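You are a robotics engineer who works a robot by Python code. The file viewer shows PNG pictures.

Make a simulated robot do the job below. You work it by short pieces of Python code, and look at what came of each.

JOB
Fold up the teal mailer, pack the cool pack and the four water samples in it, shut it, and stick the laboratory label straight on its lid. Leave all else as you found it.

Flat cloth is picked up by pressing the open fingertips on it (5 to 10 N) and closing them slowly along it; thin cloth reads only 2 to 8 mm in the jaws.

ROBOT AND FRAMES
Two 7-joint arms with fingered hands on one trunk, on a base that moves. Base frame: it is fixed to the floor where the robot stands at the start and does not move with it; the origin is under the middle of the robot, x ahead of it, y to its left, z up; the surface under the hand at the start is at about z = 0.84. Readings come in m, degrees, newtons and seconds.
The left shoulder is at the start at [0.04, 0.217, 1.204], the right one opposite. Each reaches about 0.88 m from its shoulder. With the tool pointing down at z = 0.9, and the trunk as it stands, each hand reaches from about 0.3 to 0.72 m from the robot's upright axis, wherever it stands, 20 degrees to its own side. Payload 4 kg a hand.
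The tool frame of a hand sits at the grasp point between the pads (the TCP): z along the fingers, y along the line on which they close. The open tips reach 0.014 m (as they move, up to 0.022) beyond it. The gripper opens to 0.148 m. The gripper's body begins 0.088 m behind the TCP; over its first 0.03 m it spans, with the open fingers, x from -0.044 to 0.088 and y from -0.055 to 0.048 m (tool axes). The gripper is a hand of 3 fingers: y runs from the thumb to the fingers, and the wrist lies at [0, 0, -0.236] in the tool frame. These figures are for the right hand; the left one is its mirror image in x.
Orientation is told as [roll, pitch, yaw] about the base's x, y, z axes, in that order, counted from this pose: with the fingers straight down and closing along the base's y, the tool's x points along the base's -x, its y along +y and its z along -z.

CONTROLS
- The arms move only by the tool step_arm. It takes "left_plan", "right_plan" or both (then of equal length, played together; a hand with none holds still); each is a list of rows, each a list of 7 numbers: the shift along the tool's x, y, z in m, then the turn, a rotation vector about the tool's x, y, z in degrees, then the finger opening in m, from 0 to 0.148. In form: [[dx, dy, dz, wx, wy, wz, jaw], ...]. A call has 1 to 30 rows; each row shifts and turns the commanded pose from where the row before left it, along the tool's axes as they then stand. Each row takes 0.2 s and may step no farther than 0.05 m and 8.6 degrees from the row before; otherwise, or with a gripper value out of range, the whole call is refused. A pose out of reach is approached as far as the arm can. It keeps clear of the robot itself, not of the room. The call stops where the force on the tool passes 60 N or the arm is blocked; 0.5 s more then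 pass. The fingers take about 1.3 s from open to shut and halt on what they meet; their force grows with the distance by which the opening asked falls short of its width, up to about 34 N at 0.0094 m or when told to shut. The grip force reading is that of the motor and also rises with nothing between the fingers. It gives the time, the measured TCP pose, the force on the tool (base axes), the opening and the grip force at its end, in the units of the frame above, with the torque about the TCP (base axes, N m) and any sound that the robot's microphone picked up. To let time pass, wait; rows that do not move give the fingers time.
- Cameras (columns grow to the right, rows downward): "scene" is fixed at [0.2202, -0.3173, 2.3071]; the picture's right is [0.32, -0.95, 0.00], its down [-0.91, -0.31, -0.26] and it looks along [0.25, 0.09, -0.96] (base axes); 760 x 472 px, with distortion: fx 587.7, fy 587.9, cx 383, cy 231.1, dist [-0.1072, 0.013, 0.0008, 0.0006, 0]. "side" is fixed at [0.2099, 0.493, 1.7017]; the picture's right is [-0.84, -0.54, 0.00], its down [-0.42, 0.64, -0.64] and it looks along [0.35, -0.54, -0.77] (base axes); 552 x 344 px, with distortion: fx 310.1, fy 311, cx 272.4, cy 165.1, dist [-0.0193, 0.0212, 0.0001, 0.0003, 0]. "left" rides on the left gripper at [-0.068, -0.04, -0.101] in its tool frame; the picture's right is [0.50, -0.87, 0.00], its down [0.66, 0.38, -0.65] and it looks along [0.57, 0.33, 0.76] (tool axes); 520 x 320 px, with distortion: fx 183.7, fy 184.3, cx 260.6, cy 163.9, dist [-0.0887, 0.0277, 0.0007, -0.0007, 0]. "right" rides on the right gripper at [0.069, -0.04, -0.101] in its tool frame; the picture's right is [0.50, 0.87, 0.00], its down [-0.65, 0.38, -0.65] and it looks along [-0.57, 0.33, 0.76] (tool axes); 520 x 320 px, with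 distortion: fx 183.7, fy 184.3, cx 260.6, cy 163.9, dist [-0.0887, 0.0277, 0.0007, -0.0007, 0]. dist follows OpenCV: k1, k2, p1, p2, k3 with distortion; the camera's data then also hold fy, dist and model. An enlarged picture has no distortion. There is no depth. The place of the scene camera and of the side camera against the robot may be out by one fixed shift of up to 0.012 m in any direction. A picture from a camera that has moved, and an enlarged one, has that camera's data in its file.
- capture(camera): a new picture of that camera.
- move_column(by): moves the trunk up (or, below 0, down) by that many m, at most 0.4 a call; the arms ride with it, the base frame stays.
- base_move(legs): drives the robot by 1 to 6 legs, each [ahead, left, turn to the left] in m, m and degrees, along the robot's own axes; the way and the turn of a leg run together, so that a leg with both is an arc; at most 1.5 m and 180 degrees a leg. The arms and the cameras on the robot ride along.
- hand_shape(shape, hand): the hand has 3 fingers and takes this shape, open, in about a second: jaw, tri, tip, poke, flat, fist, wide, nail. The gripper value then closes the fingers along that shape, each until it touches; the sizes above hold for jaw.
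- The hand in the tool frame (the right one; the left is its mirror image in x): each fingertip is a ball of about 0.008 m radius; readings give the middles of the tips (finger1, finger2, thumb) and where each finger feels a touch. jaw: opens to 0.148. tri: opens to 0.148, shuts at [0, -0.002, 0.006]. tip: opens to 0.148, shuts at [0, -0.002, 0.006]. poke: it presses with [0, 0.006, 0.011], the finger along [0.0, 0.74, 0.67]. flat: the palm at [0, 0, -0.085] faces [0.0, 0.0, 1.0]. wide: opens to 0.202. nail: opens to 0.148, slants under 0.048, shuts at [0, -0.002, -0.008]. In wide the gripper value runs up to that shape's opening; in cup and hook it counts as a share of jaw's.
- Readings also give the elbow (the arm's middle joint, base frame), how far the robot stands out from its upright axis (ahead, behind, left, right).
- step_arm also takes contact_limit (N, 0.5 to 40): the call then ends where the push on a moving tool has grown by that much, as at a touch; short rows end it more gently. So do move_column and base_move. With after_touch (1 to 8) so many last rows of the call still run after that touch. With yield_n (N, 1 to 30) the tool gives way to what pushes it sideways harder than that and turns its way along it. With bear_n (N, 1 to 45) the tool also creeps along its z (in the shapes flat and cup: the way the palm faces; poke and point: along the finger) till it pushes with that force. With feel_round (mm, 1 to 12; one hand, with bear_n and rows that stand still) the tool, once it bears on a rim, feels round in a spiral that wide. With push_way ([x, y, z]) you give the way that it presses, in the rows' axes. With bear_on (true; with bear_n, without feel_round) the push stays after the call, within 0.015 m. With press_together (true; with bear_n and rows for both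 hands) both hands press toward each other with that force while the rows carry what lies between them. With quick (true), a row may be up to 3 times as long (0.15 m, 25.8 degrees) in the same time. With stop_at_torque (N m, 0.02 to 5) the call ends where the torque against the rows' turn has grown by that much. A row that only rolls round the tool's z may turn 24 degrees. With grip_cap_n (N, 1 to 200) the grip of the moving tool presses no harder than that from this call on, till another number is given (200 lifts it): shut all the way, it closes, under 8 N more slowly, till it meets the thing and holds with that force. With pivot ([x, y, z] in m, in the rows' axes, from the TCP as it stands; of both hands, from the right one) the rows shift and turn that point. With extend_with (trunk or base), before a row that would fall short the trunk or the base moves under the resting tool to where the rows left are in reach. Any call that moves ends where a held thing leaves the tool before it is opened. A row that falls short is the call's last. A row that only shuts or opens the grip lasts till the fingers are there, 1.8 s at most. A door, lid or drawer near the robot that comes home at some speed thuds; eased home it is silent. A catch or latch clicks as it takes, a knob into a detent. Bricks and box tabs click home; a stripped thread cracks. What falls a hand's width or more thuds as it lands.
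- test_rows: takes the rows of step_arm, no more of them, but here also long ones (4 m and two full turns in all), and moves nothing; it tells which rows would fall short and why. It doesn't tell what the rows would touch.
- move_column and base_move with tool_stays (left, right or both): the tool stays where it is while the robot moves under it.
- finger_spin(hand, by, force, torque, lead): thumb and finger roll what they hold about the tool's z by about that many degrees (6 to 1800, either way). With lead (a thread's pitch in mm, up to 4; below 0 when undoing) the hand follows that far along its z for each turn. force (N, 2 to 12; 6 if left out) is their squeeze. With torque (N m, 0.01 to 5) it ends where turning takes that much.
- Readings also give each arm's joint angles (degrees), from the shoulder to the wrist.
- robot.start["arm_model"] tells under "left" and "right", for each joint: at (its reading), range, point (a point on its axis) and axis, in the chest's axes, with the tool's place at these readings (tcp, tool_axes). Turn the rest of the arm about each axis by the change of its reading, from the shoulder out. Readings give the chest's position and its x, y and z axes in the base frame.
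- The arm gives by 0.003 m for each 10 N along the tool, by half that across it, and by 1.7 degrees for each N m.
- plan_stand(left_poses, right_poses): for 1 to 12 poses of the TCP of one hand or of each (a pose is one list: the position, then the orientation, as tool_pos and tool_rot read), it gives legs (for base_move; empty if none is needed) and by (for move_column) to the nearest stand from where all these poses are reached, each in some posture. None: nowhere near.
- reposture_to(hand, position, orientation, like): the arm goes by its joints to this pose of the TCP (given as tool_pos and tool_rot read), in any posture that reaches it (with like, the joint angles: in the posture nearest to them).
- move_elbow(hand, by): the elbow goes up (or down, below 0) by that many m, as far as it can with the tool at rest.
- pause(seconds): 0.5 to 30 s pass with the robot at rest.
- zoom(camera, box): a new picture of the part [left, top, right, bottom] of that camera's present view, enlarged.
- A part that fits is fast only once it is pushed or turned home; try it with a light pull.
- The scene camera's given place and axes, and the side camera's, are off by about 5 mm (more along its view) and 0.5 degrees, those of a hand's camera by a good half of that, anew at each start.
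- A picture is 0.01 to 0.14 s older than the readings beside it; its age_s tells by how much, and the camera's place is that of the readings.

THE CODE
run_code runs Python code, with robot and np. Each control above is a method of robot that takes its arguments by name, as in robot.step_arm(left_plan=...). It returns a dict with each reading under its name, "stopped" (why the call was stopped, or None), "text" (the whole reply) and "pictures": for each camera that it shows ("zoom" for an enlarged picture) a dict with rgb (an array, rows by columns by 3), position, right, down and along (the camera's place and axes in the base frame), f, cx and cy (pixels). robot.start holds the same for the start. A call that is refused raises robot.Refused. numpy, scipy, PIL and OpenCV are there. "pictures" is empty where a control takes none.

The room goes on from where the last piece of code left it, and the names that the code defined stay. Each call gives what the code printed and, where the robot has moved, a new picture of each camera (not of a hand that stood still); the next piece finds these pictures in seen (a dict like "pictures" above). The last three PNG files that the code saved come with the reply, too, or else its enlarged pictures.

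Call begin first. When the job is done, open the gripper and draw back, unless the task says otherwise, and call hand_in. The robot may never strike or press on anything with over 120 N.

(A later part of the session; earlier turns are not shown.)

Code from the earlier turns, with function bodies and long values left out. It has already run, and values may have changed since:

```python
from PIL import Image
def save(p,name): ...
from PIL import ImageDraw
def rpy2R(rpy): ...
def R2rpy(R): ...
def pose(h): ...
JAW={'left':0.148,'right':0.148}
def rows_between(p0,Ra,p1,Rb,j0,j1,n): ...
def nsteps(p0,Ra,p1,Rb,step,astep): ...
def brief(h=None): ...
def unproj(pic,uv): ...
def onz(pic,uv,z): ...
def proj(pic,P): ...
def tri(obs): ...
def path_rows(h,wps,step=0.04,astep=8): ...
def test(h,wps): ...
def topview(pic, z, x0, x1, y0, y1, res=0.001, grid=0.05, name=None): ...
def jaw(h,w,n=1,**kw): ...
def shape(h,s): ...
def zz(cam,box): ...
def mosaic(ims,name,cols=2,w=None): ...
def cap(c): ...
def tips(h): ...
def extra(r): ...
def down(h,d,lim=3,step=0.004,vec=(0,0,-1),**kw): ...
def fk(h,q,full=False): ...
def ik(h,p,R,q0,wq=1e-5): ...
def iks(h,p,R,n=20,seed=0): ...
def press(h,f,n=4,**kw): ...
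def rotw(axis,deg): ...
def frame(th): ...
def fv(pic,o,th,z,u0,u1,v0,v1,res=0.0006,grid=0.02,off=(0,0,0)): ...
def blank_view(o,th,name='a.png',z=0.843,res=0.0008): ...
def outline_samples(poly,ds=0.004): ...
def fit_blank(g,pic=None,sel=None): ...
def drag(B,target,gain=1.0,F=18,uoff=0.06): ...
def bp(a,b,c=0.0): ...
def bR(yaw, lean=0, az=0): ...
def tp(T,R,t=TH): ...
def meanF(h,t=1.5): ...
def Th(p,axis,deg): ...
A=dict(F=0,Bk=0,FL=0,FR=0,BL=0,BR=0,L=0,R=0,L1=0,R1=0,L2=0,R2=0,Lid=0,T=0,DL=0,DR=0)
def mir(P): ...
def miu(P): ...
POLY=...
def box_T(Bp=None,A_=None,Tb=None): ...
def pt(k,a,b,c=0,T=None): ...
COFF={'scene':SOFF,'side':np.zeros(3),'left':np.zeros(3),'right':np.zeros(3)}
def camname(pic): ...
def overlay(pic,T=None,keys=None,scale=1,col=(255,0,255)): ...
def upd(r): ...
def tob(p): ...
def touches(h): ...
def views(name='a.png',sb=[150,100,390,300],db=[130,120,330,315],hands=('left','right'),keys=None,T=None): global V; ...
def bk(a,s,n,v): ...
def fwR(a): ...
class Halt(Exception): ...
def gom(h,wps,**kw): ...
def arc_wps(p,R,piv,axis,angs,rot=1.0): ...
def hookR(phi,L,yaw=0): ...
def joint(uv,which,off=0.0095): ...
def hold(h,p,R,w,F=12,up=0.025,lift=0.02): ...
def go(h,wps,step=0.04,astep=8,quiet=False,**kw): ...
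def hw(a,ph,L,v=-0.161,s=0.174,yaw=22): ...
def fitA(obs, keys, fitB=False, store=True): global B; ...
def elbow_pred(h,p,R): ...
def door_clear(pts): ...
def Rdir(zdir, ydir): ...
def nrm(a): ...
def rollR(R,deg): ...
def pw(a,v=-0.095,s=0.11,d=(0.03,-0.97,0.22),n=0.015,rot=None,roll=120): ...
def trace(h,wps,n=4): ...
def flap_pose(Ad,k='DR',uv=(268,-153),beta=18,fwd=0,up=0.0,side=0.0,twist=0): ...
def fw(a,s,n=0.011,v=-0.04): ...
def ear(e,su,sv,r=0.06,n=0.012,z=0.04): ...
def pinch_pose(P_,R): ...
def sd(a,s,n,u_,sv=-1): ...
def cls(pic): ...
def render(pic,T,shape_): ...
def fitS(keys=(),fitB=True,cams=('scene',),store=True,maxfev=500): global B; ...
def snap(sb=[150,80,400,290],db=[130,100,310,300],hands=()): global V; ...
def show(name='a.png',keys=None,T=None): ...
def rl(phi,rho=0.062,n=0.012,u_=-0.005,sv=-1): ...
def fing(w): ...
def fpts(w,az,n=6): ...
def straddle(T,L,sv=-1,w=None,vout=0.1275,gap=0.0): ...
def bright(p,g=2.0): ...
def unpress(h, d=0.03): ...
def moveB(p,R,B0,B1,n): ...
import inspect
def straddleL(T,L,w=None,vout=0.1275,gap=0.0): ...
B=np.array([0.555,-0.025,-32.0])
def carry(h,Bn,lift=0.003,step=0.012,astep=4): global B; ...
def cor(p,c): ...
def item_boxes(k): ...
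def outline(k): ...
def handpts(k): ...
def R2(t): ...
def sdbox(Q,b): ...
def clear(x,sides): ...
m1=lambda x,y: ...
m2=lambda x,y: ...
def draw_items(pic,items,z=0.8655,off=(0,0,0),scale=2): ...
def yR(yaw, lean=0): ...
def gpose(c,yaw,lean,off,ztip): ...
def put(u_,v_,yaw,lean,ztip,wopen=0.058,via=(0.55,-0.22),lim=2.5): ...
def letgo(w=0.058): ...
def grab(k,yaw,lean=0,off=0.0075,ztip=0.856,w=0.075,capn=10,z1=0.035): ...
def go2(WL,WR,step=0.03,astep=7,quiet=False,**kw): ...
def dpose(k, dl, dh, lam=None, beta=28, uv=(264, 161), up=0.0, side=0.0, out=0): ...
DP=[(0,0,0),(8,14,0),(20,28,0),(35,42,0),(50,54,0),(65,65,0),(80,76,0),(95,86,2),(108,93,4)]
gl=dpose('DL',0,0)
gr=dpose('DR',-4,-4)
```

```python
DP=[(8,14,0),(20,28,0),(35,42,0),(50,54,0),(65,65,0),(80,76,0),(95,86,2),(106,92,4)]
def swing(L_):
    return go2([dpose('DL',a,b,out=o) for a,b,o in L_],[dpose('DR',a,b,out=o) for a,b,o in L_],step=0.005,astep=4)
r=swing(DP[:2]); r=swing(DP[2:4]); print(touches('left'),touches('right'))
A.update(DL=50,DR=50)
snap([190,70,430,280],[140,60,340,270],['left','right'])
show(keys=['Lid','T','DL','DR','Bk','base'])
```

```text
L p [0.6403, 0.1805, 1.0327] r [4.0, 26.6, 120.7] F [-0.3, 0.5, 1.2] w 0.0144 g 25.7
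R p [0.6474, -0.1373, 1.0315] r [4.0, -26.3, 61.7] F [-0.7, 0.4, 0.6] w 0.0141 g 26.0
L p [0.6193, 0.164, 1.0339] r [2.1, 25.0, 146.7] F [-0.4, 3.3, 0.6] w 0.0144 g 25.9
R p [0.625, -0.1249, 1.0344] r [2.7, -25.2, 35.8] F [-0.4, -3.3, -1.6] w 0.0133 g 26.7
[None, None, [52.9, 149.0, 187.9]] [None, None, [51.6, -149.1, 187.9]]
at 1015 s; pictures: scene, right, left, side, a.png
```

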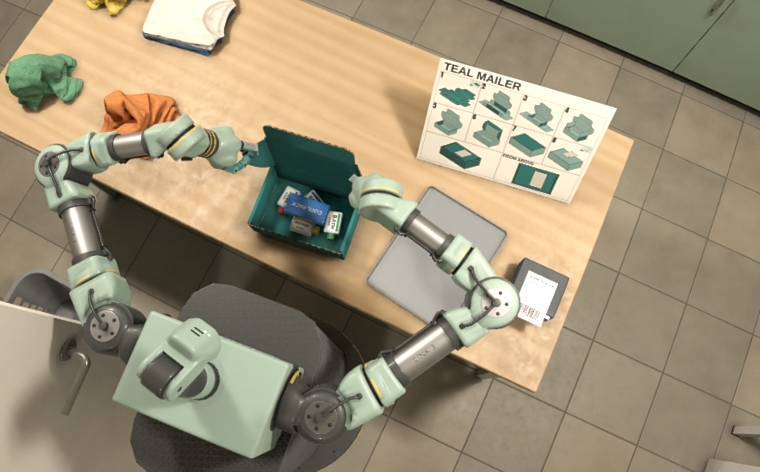

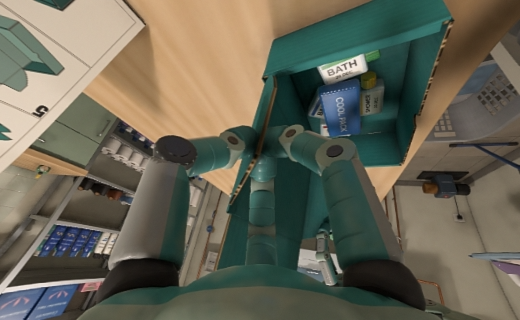

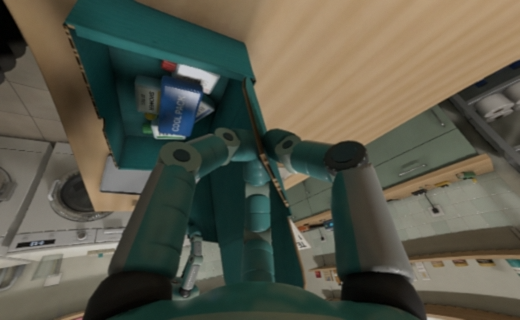

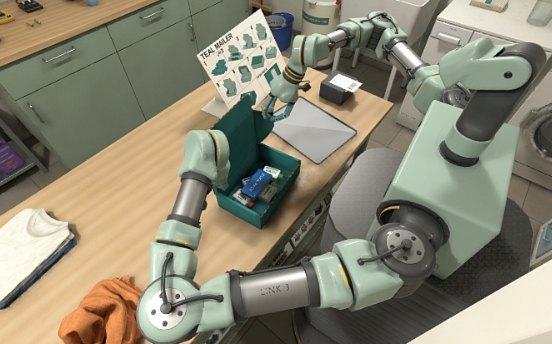

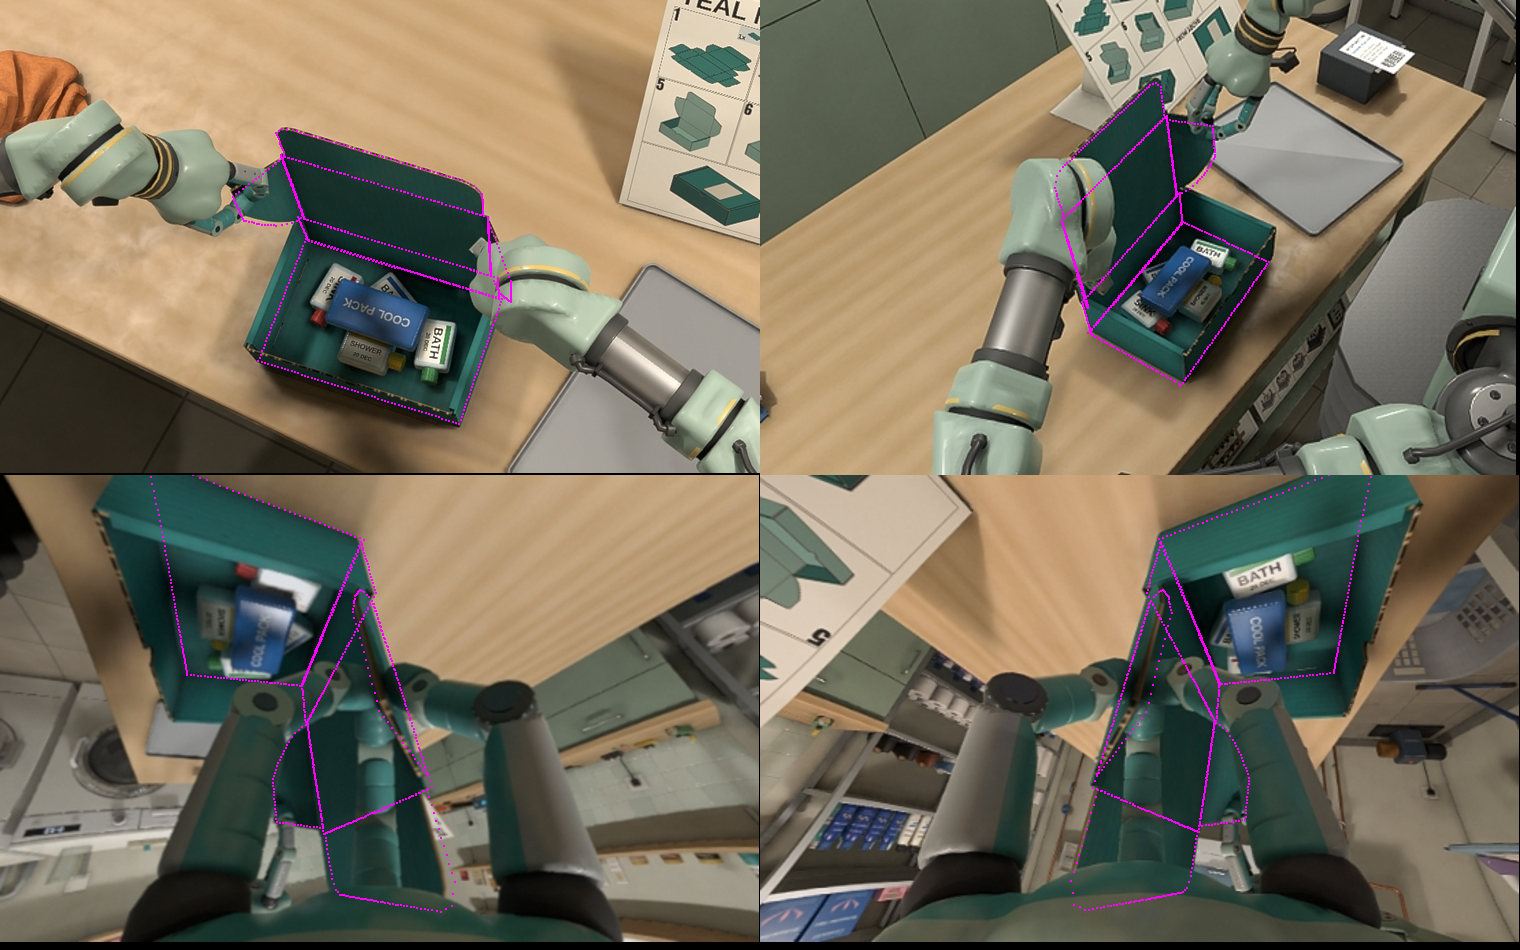

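```python
r=swing([(65,65,0),(80,76,0),(95,86,2)]); print(touches('left'),touches('right'))
r=swing([(104,91,4),(111,95,5)]); print(touches('left'),touches('right'))
A.update(DL=106,DR=106)
snap([190,70,430,280],[140,60,340,270],['left','right'])
show(keys=['Lid','T','DL','DR','Bk','base'])
```

```text
L p [0.609, 0.129, 1.0342] r [2.2, 24.6, 178.3] F [0.2, 3.3, 2.8] w 0.0143 g 26.6
R p [0.6144, -0.0884, 1.0338] r [2.1, -24.6, 4.5] F [0.0, -2.8, -2.0] w 0.0132 g 26.3
[None, None, [39.6, 115.5, 188.4]] [None, None, [40.2, -114.8, 187.9]]
L p [0.6133, 0.1128, 1.035] r [5.0, 23.7, -171.3] F [0.2, 3.9, 1.8] w 0.0142 g 26.2
R p [0.6162, -0.0747, 1.0344] r [5.1, -23.7, -6.1] F [-0.5, -4.1, -2.6] w 0.0132 g 25.8
[None, None, [44.1, 98.7, 188.4]] [None, None, [42.4, -100.7, 187.5]]
at 1019 s; pictures: scene, right, left, side, a.png
```

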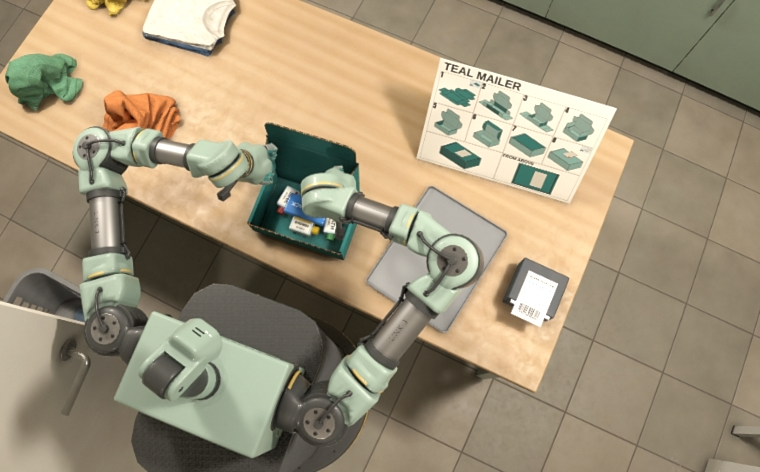

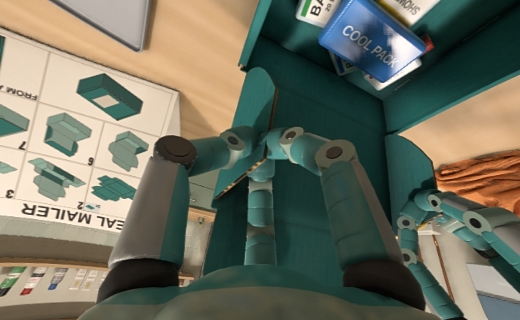

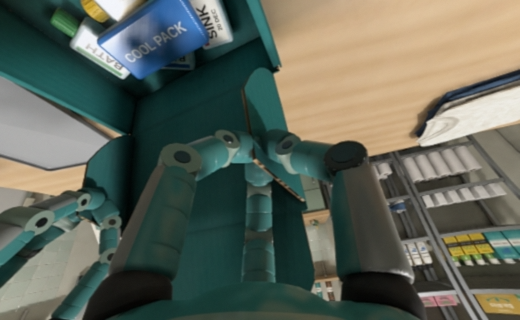

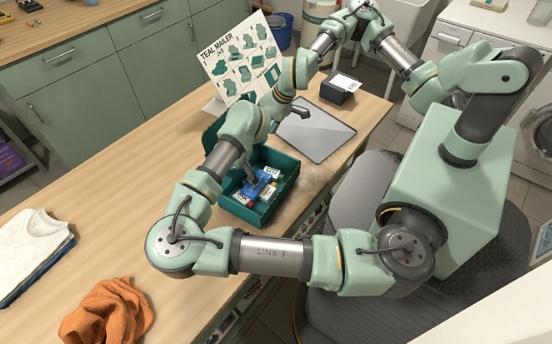

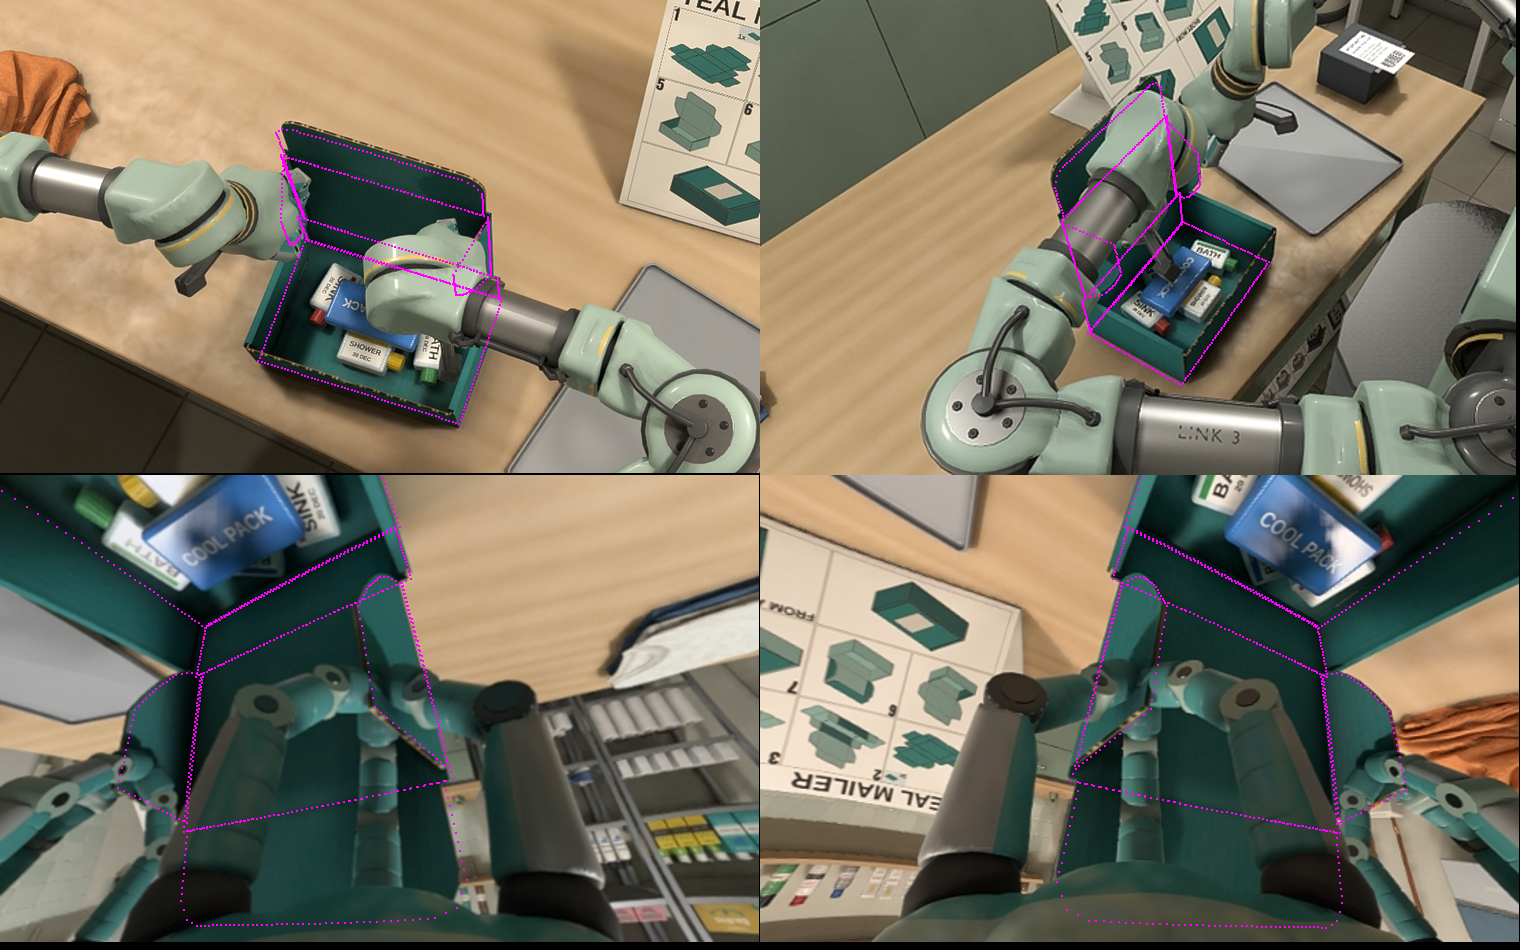

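```python
r=swing([(100,90,3),(92,85,2)]); r=swing([(85,80,0)])
gl=dpose('DL',83,80,side=0.003); gr=dpose('DR',83,80,side=0.003)
r=go2([(gl[0],gl[1],0.042,4)],[(gr[0],gr[1],0.042)]); print(touches('left'),touches('right'))
gl=dpose('DL',83,80,side=0.003,up=0.05); gr=dpose('DR',83,80,side=0.003,up=0.05)
r=go2([(gl[0],gl[1],0.042)],[(gr[0],gr[1],0.042)],step=0.012); print(touches('left'),touches('right'))
A.update(DL=80,DR=80)
snap([190,70,430,280],[140,60,340,270],['left','right'])
show(keys=['Lid','T','DL','DR','Bk','base'])
```

```text
L p [0.6085, 0.1292, 1.035] r [2.8, 24.7, 177.0] F [0.2, 0.8, 2.8] w 0.0142 g 26.2
R p [0.6156, -0.0887, 1.0348] r [2.5, -24.4, 5.4] F [-0.2, -0.5, -1.3] w 0.0131 g 25.6
L p [0.6097, 0.1363, 1.0359] r [0.4, 24.3, 171.5] F [-0.5, -0.4, 1.6] w 0.0142 g 25.5
R p [0.6131, -0.0977, 1.0359] r [0.8, -24.6, 10.9] F [0.0, -0.5, -3.3] w 0.0131 g 26.2
L p [0.6094, 0.1359, 1.0327] r [0.6, 24.2, 171.7] F [0.6, 0.1, 0.0] w 0.043 g 0.0
R p [0.6143, -0.0953, 1.035] r [0.8, -24.7, 11.0] F [0.1, 0.1, 0.1] w 0.0421 g 0.1
[] []
L p [0.5882, 0.1368, 1.0807] r [1.2, 24.4, 171.8] F [0.1, 0.4, 0.8] w 0.0431 g 0.1
R p [0.5957, -0.0983, 1.0819] r [0.7, -24.2, 11.3] F [-0.7, -0.5, 0.2] w 0.0427 g 0.1
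[] []
at 1025 s; pictures: scene, right, left, side, a.png
```

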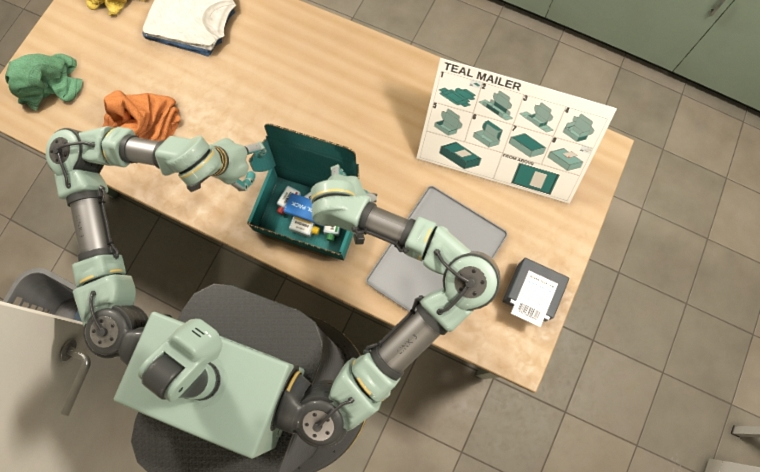

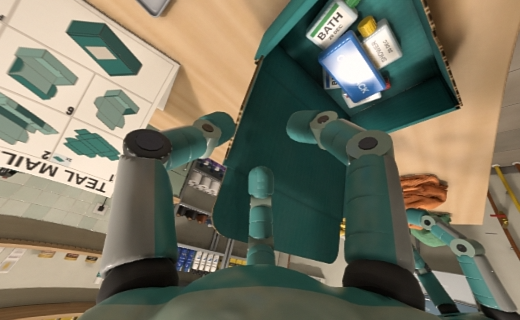

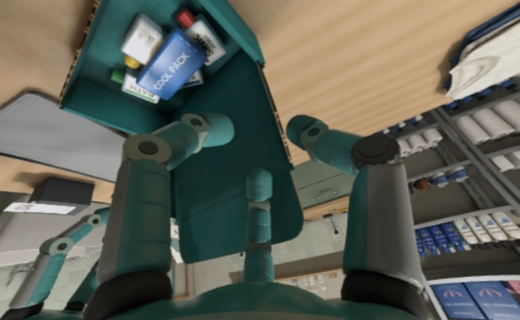

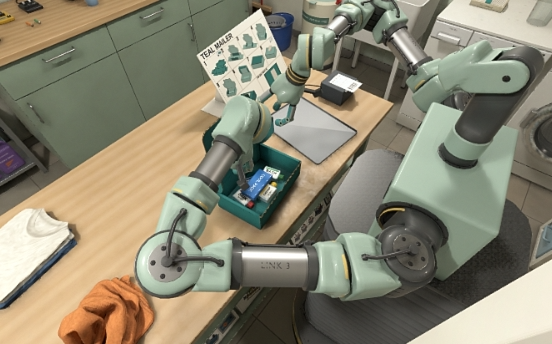

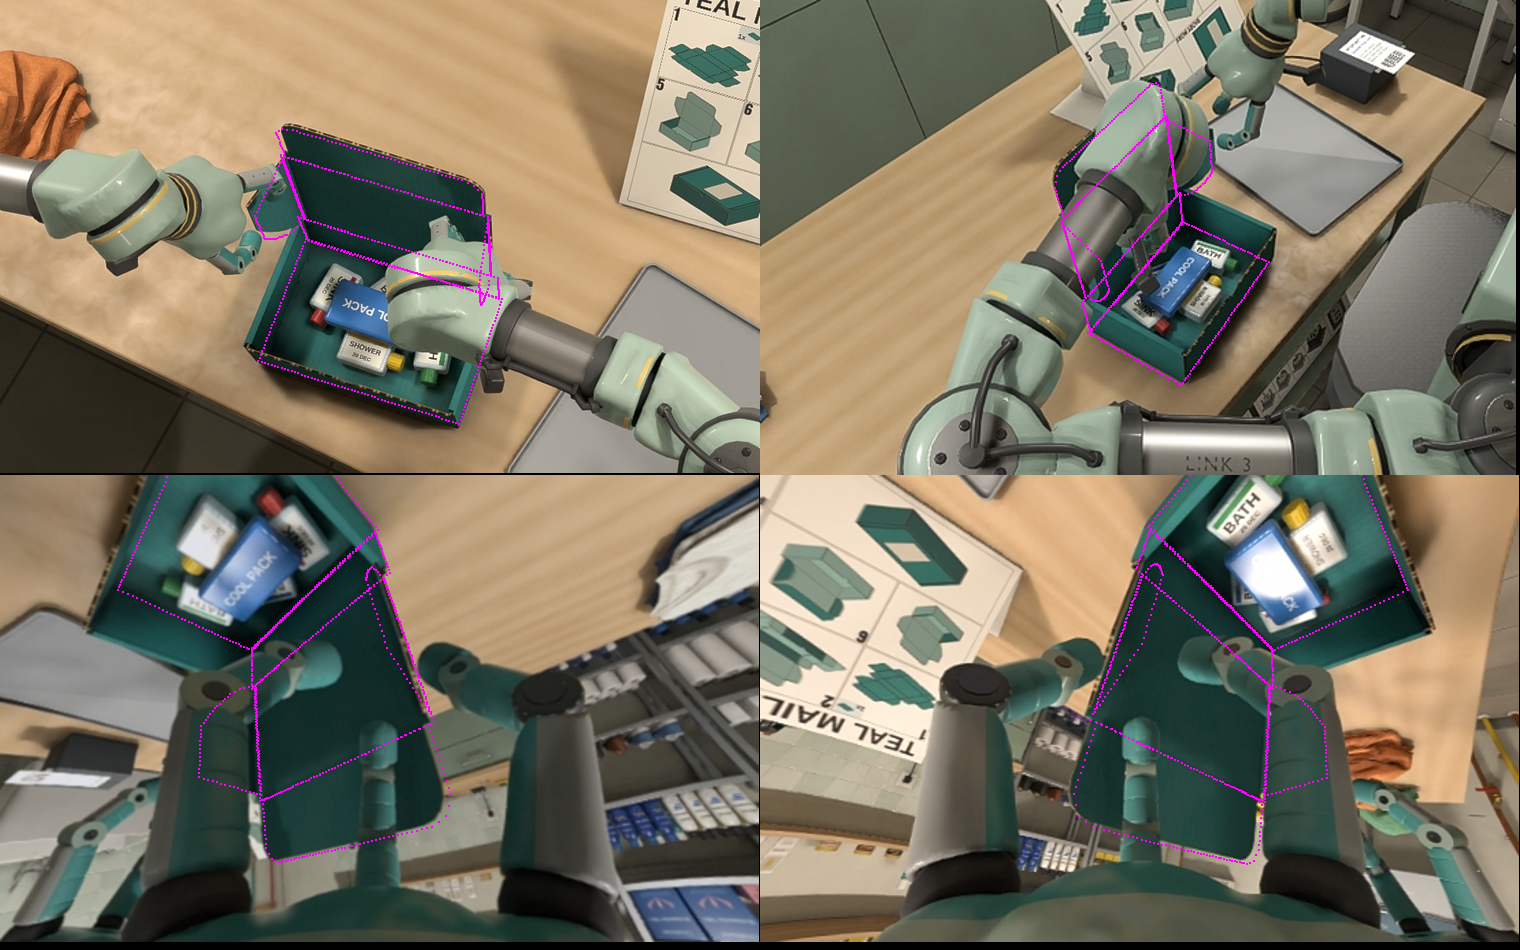

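```python
zl=zz('left',[190,40,350,200]); zr=zz('right',[170,40,330,200])
def ov(pic,k,angs,cam):
    I=bright(pic,1.8).resize((pic['rgb'].shape[1]*2,pic['rgb'].shape[0]*2),Image.BICUBIC); d=ImageDraw.Draw(I)
    for a,c in zip(angs,['red','yellow','magenta']):
        T=box_T(None,{k:a}); Q=np.array([pt(k,x,y,-1.5,T) for x,y in POLY[k]])-COFF[cam]
        for q in (proj(pic,Q)+.5)*2-.5: d.ellipse([q[0]-2,q[1]-2,q[0]+2,q[1]+2],fill=c)
    return I
mosaic([ov(zl,'DL',[66,73,80],'left'),ov(zr,'DR',[66,73,80],'right')],'a.png')
```

```text
at 1025 s; pictures: none, as the robot has not moved
```

View a.png

```text
The path a.png is not an absolute path, it should start with `/`. Maybe you meant /a.png?
```

```python
import os; print(os.getcwd(),os.listdir('.')[-5:], zl['rgb'].shape)
mosaic([ov(zl,'DL',[66,73,80],'left'),ov(zr,'DR',[66,73,80],'right')],'d.png')
```

```text
/workdir/runs/start0 ['c.png', '.shown', 'printed.txt', 'pics', 'b.png'] (321, 520, 3)
at 1025 s; pictures: none, as the robot has not moved
```

View /workdir/runs/start0/d.png

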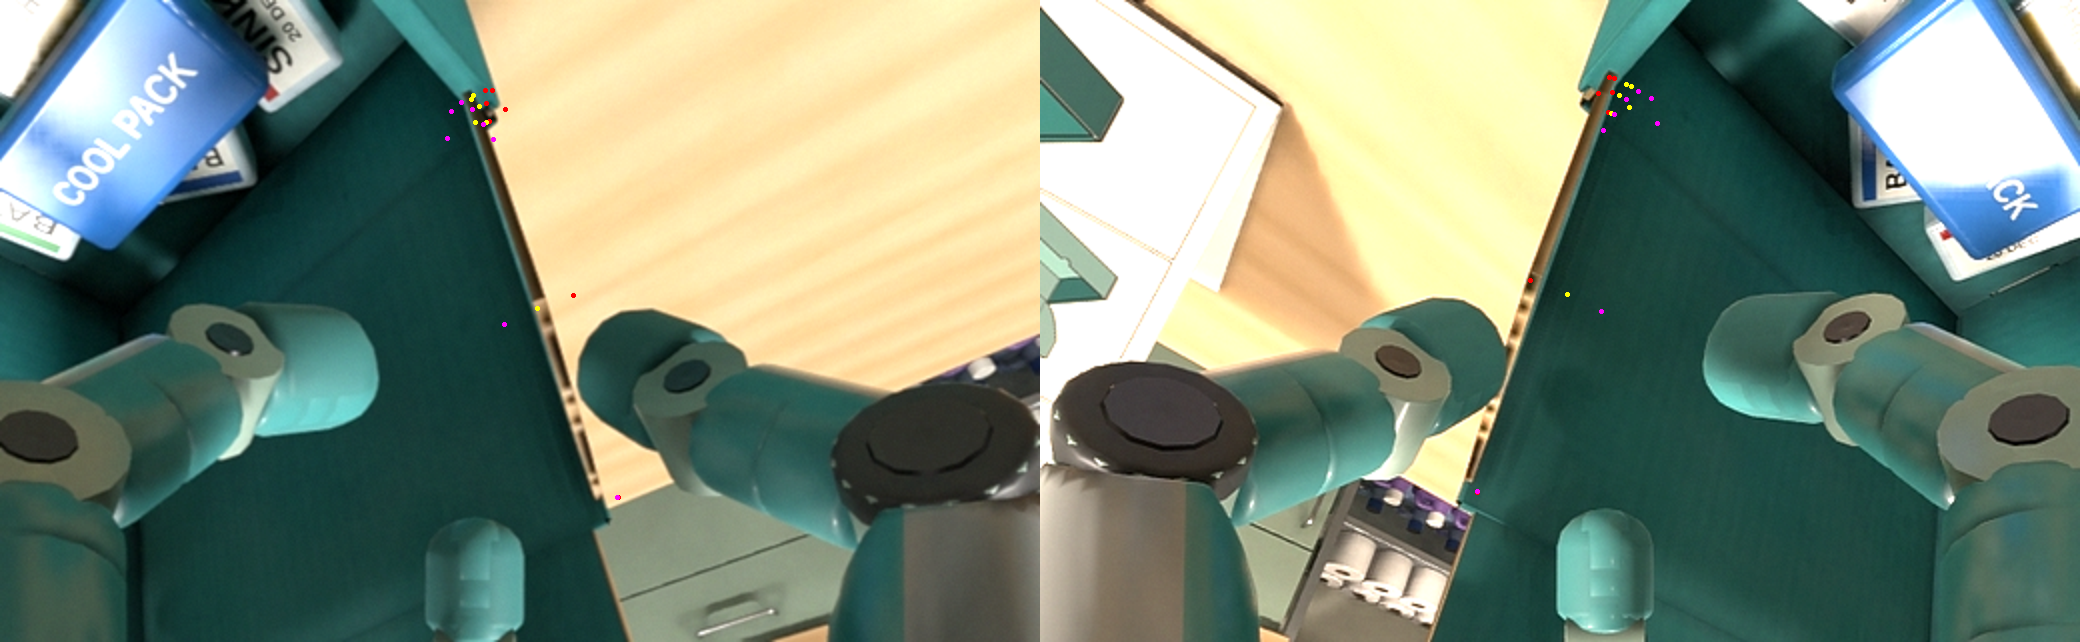

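```python
g1=[dpose(k,70,70,side=0.006,up=0.05) for k in('DL','DR')]; g2=[dpose(k,70,70,side=0.006) for k in('DL','DR')]; g3=[dpose(k,71,70) for k in('DL','DR')]
r=go2([(*g1[0],0.05,3)],[(*g1[1],0.05,3)],quiet=True)
r=go2([(*g2[0],0.05)],[(*g2[1],0.05)],step=0.01,contact_limit=3); print(touches('left'),touches('right'))
assert not r['stopped']
r=go2([(*g3[0],0.0,8),(*g3[0],0.0,4)],[(*g3[1],0.0),(*g3[1],0.0)],grip_cap_n=26); print(touches('left'),touches('right'))
r=swing([(82,78,0),(95,87,2),(108,95,4),(118,102,6),(127,108,8)]); print(touches('left'),touches('right'))
A.update(DL=122,DR=122)
snap([190,70,430,280],[140,60,340,270],['left','right'])
show(keys=['Lid','T','DL','DR','Bk','base'])
```

```text
L p [0.6102, 0.1446, 1.0356] r [1.3, 24.6, 161.9] F [-0.1, 0.8, -0.2] w 0.051 g 0.0
R p [0.6131, -0.105, 1.035] r [1.6, -24.5, 20.4] F [-0.5, -0.6, 0.0] w 0.05 g 0.0
[] []
L p [0.6103, 0.1466, 1.0359] r [1.3, 24.7, 161.8] F [-0.7, -0.2, 2.7] w 0.0157 g 26.1
R p [0.6179, -0.1061, 1.0356] r [1.7, -24.5, 20.9] F [-0.1, -0.5, 0.3] w 0.0175 g 26.5
[None, None, [42.6, 131.3, 190.5]] [None, None, [43.9, -130.2, 190.7]]
L p [0.6206, 0.104, 1.0346] r [6.6, 21.7, -158.1] F [-3.4, 1.5, 3.6] w 0.0158 g 26.1
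R p [0.6231, -0.0649, 1.0344] r [6.4, -22.1, -19.7] F [0.4, -3.9, 4.3] w 0.0171 g 26.0
[None, None, [48.5, 88.7, 188.3]] [None, None, [47.7, -91.0, 187.7]]
at 1036 s; pictures: scene, right, left, side, a.png
```

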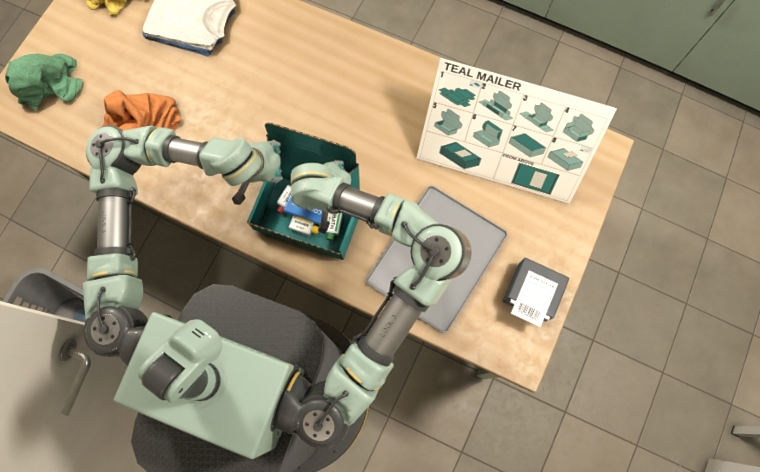

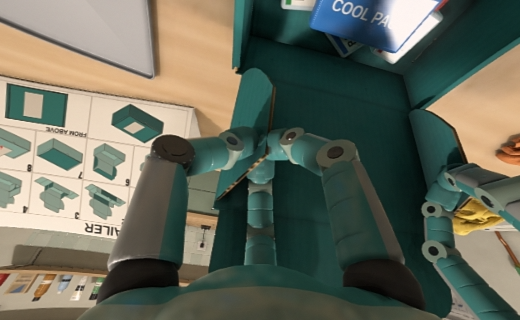

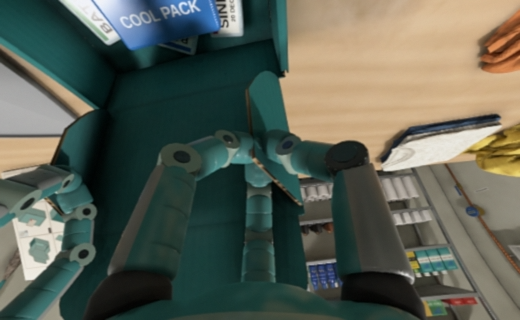

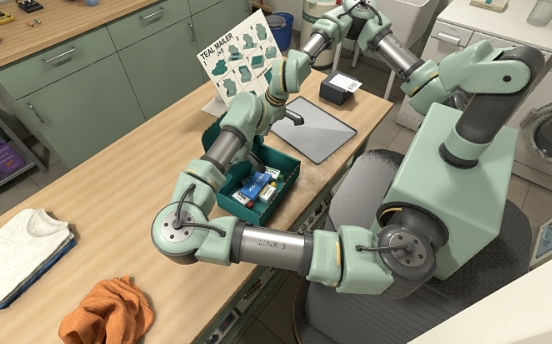

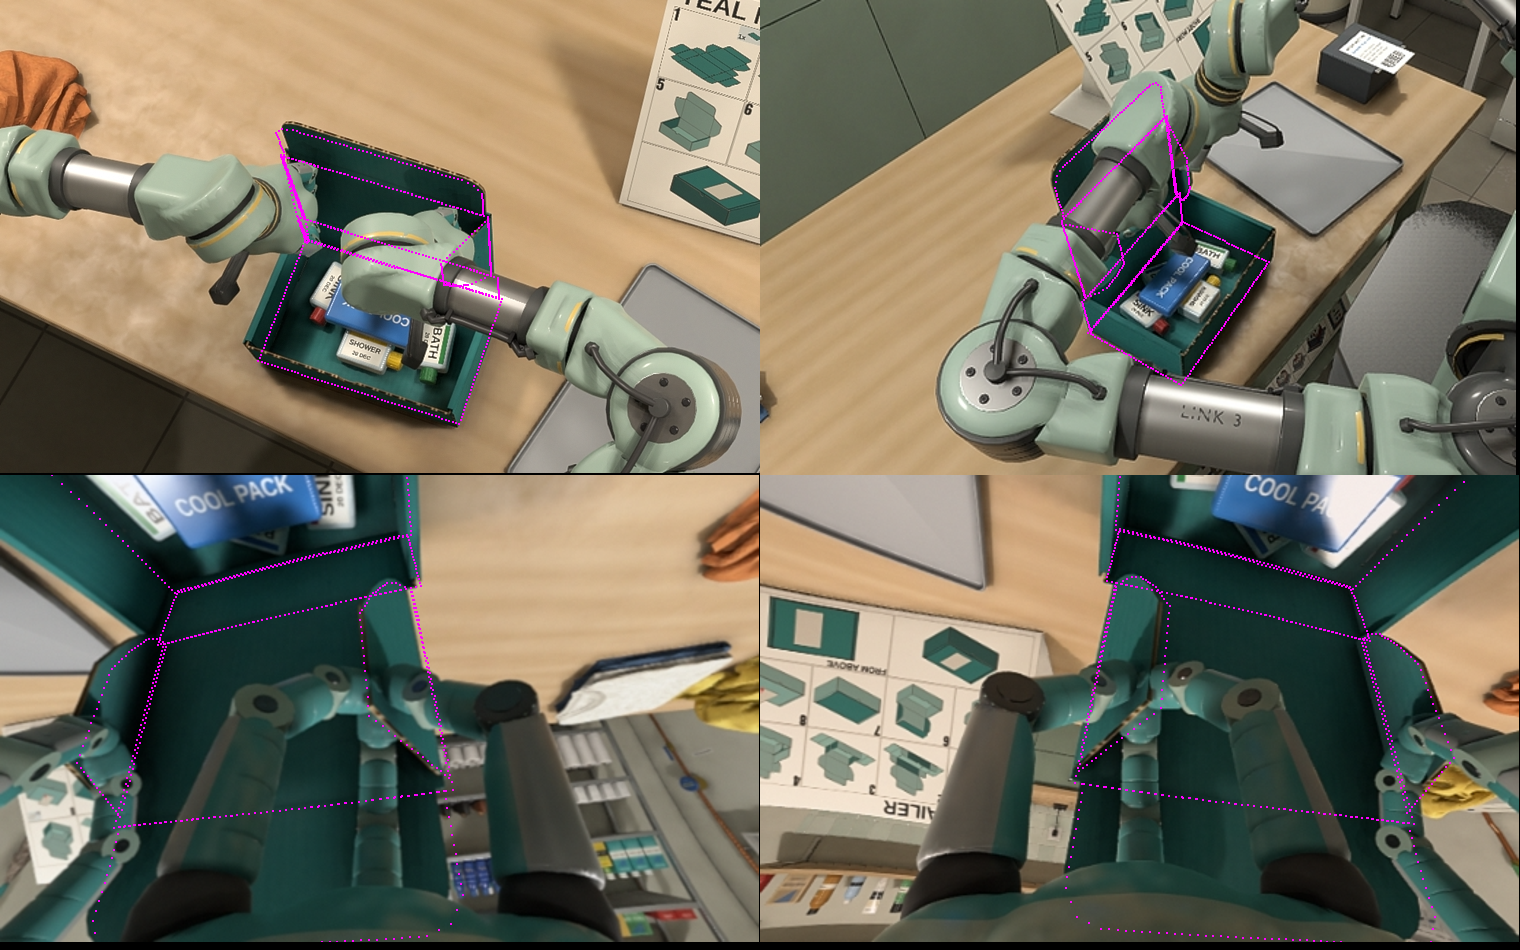

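```python
r=swing([(115,100,5),(102,92,2),(88,84,0)])
g2=[dpose(k,84,84,side=0.004) for k in('DL','DR')]; g1=[dpose(k,84,84,side=0.004,up=0.05) for k in('DL','DR')]
r=go2([(*g2[0],0.042,4)],[(*g2[1],0.042)],quiet=True); print(touches('left'),touches('right'))
r=go2([(*g1[0],0.042)],[(*g1[1],0.042)],step=0.012); print(touches('left'),touches('right'))
zl=zz('left',[190,40,350,200]); zr=zz('right',[170,40,330,200])
mosaic([ov(zl,'DL',[76,83,90],'left'),ov(zr,'DR',[76,83,90],'right')],'a.png')
```

```text
L p [0.6083, 0.1322, 1.0335] r [0.7, 24.4, 175.5] F [0.5, 0.0, 0.7] w 0.0157 g 25.8
R p [0.6144, -0.0918, 1.0346] r [0.6, -24.3, 7.3] F [-2.1, -0.9, 2.6] w 0.0171 g 25.9
[] []
L p [0.5901, 0.1358, 1.0811] r [0.2, 24.2, 175.5] F [-0.2, 0.2, 0.3] w 0.0422 g 0.1
R p [0.595, -0.098, 1.0826] r [0.1, -24.3, 7.1] F [0.6, -0.2, -0.3] w 0.0426 g 0.0
[] []
at 1041 s; pictures: scene, right, left, side
```

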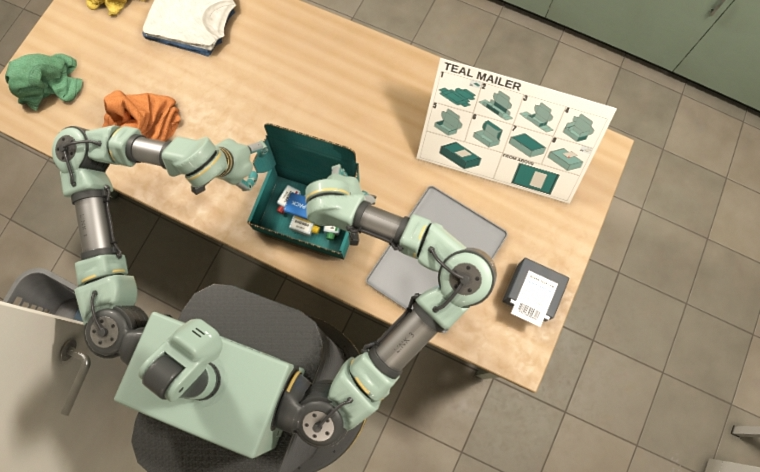

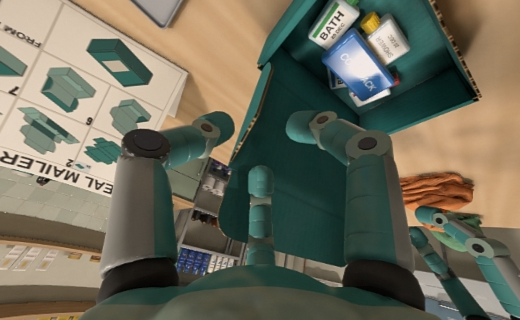

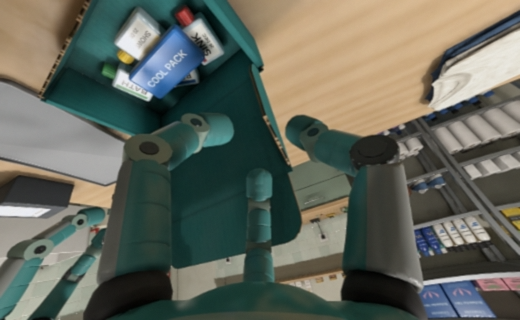

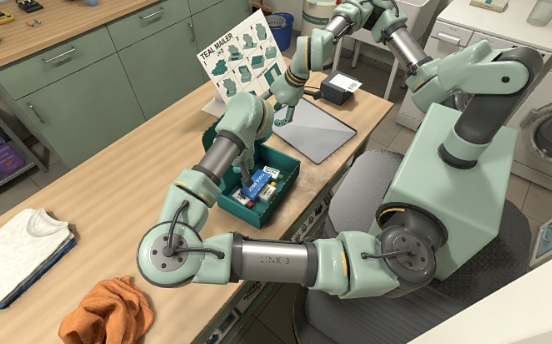

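View /workdir/runs/start0/a.png

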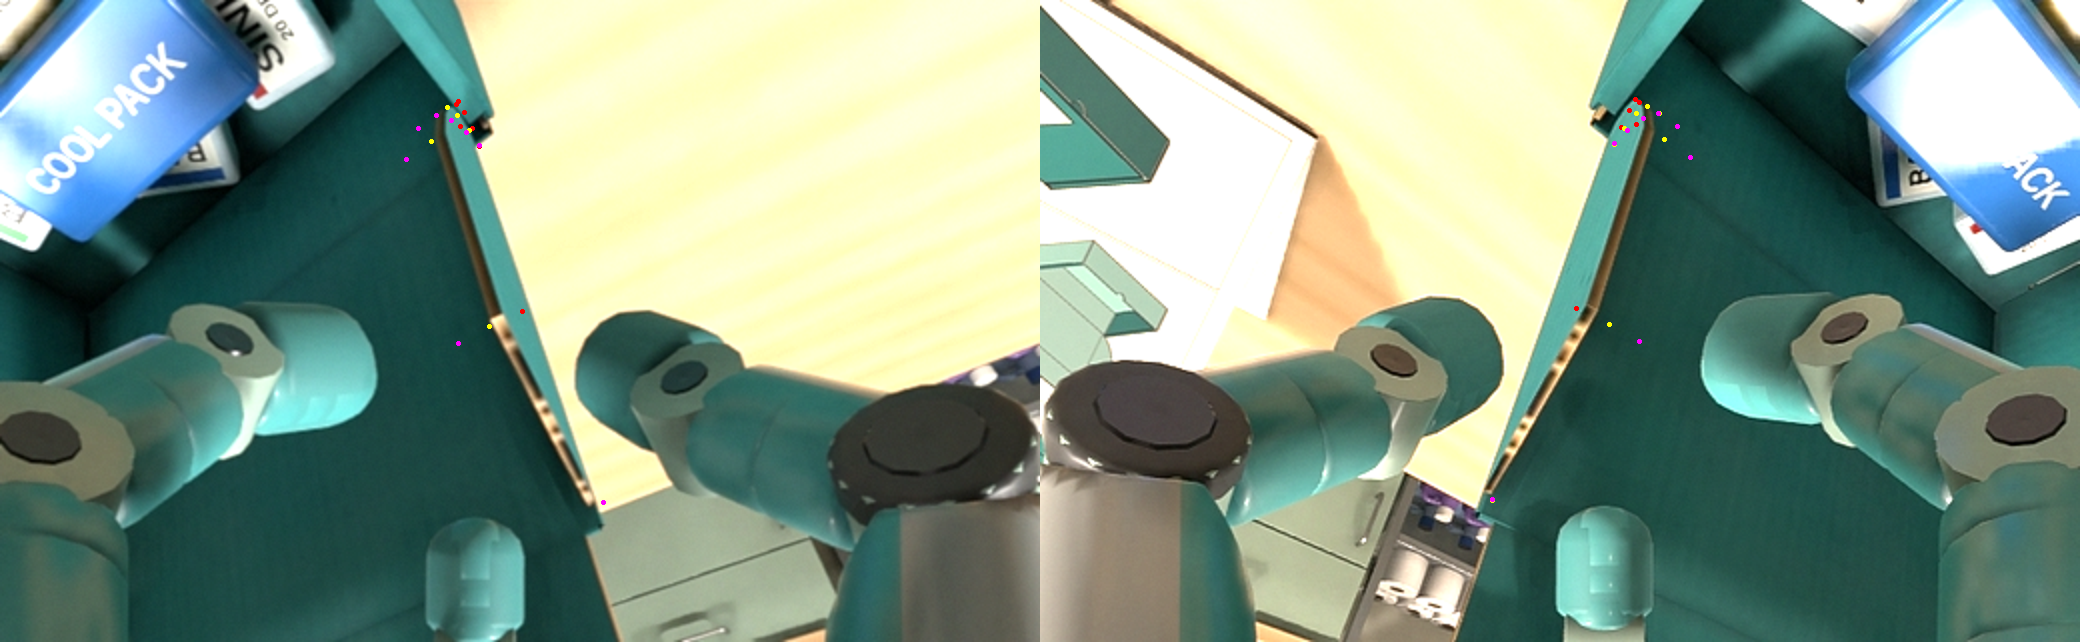

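```python
A.update(DL=79,DR=79)
def tpose(tau,th,lam,beta=45,s=360,v_=-25,up=0.0,side=0.0,dy=-0.004):
    P_=pt('T',s,v_,-1.5,box_T(None,{'T':tau,'Lid':lam}))
    es,ev,en=box_T(None,{'T':th,'Lid':lam})['T'][:3,:3].T
    z=-(np.cos(np.radians(beta))*es-np.sin(np.radians(beta))*ev)
    R_=np.stack([np.cross(en,z),en,z],1)
    return (P_-z*up+en*side-R_@np.array([0,dy,0.006]),R_)
for beta in (35,45,55):
    W=[tpose(0,0,-3,beta,up=0.05),tpose(0,0,-3,beta),tpose(5,5,20,beta),tpose(8,8,45,beta),tpose(5,5,0,beta),tpose(40,45,-3,beta),tpose(75,70,-5,beta),tpose(100,88,-5,beta)]
    test('right',W)
    for w in W[1::2]:
        e,q,err=elbow_pred('right',*w); print(beta,w[0].round(3),(w[0]-w[1][:,2]*0.236).round(3),q.round(),round(err,3))
```

```text
right hand would fall short: row 5, 6 (row 5: joint 4 at its end (1 is at the shoulder); short by 0.033 m and 10.0 degrees; another posture of the arm reaches the last pose; with extend_with the robot looks for a place from which the rows are in reach)
right fingertips at the last pose, as now bent (base frame): [[0.631, -0.024, 1.045], [0.602, 0.016, 1.049], [0.623, -0.004, 1.089]]
35 [ 0.669 -0.007  1.127] [ 0.687 -0.142  1.32 ] [  92.   18.  -63.   70.  143. -110.  -88.] 0.0
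35 [ 0.501 -0.011  1.06 ] [ 0.353 -0.15   1.181] [ 132.   21. -136.  144.   25.  -53.  -16.] 0.045
35 [ 0.631 -0.008  1.114] [ 0.509 -0.146  1.261] [ 99.  36. -85. 121.  85. -65. -82.] 0.0
35 [ 0.615 -0.009  1.063] [ 0.427 -0.148  1.091] [ 106.   27. -131.  137.    5.  -86.  -28.] 0.0
right hand would fall short: row 5 (row 5: joint 4 at its end (1 is at the shoulder); short by 0.028 m and 8.0 degrees; another posture of the arm reaches the last pose; with extend_with the robot looks for a place from which the rows are in reach)
right fingertips at the last pose, as now bent (base frame): [[0.635, -0.022, 1.044], [0.599, 0.013, 1.049], [0.623, -0.004, 1.089]]
45 [ 0.669 -0.008  1.126] [ 0.686 -0.175  1.293] [ 90.  24. -66.  74. 144. -96. -98.] 0.0
45 [ 0.502 -0.012  1.06 ] [ 0.375 -0.182  1.164] [ 131.   24. -147.  144.   -8.  -48.    0.] 0.033
45 [ 0.632 -0.009  1.113] [ 0.527 -0.178  1.24 ] [ 92.  41. -80. 119.  86. -53. -97.] 0.0
45 [ 0.615 -0.009  1.062] [ 0.454 -0.18   1.087] [ 110.   30. -138.  133.  -15.  -68.  -23.] 0.0
right hand would fall short: row 5 (row 5: joint 4 at its end (1 is at the shoulder); short by 0.011 m and 3.0 degrees; another posture of the arm reaches the last pose; with extend_with the robot looks for a place from which the rows are in reach)
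right fingertips at the last pose, as now bent (base frame): [[0.637, -0.018, 1.044], [0.596, 0.01, 1.049], [0.623, -0.004, 1.089]]
55 [ 0.669 -0.009  1.126] [ 0.684 -0.202  1.26 ] [  83.   26.  -59.   78.  142.  -90. -102.] 0.0
55 [ 0.503 -0.013  1.059] [ 0.401 -0.208  1.144] [ 124.   34. -144.  144.  -21.  -42.   -4.] 0.012
55 [ 0.632 -0.01   1.112] [ 0.549 -0.205  1.215] [  79.   41.  -67.  115.   96.  -51. -116.] 0.0
55 [ 0.616 -0.01   1.062] [ 0.487 -0.206  1.082] [ 102.   40. -127.  127.  -35.  -42.  -28.] 0.0
at 1041 s; pictures: scene, side
```

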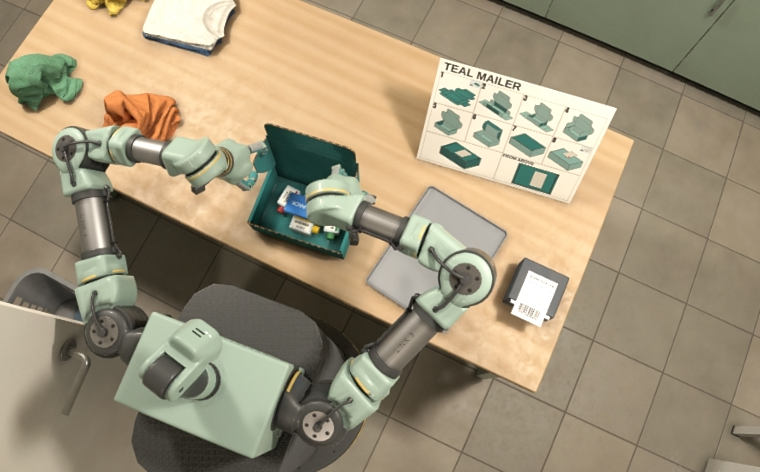

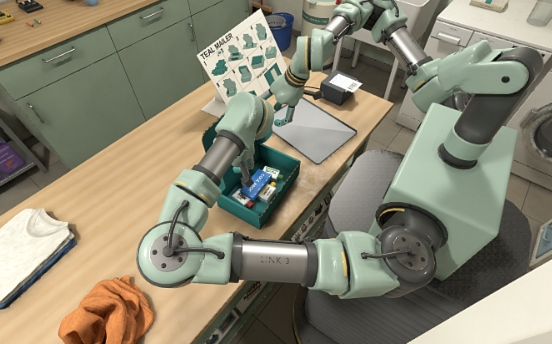

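```python
pl,Rl=pose('left'); pr,Rr=pose('right')
go2([(bp(-0.01,0.16,0.26),bR(150,15,120),0.1),(bp(-0.01,0.22,0.17),bR(120,15,90),0.148)],[(bp(-0.01,-0.12,0.29),bR(45,30,-120),0.05),(bp(0.01,-0.09,0.335),bR(75,38,-100),0.05)],quiet=True)
snap([190,70,430,280],[140,60,340,270],['left','right'])
fitS(['Lid','T'])
g1=tpose(A['T'],A['T'],A['Lid'],up=0.055,side=0.006)
gom('right',[(*g1,0.05)])
snap([190,70,430,280],[140,60,340,270],['left','right'])
show(keys=['Lid','T','DL','DR','Bk','base'])
```

```text
B [0.5757 0.0185 0.0932] {'Lid': -1.7, 'T': 1.2}
R p [0.6596, -0.0497, 1.1653] r [2.8, -45.2, 88.2] F [0.1, 0.5, -0.7] w 0.0501 g 0.1
at 1046 s; pictures: scene, right, left, side, a.png
```

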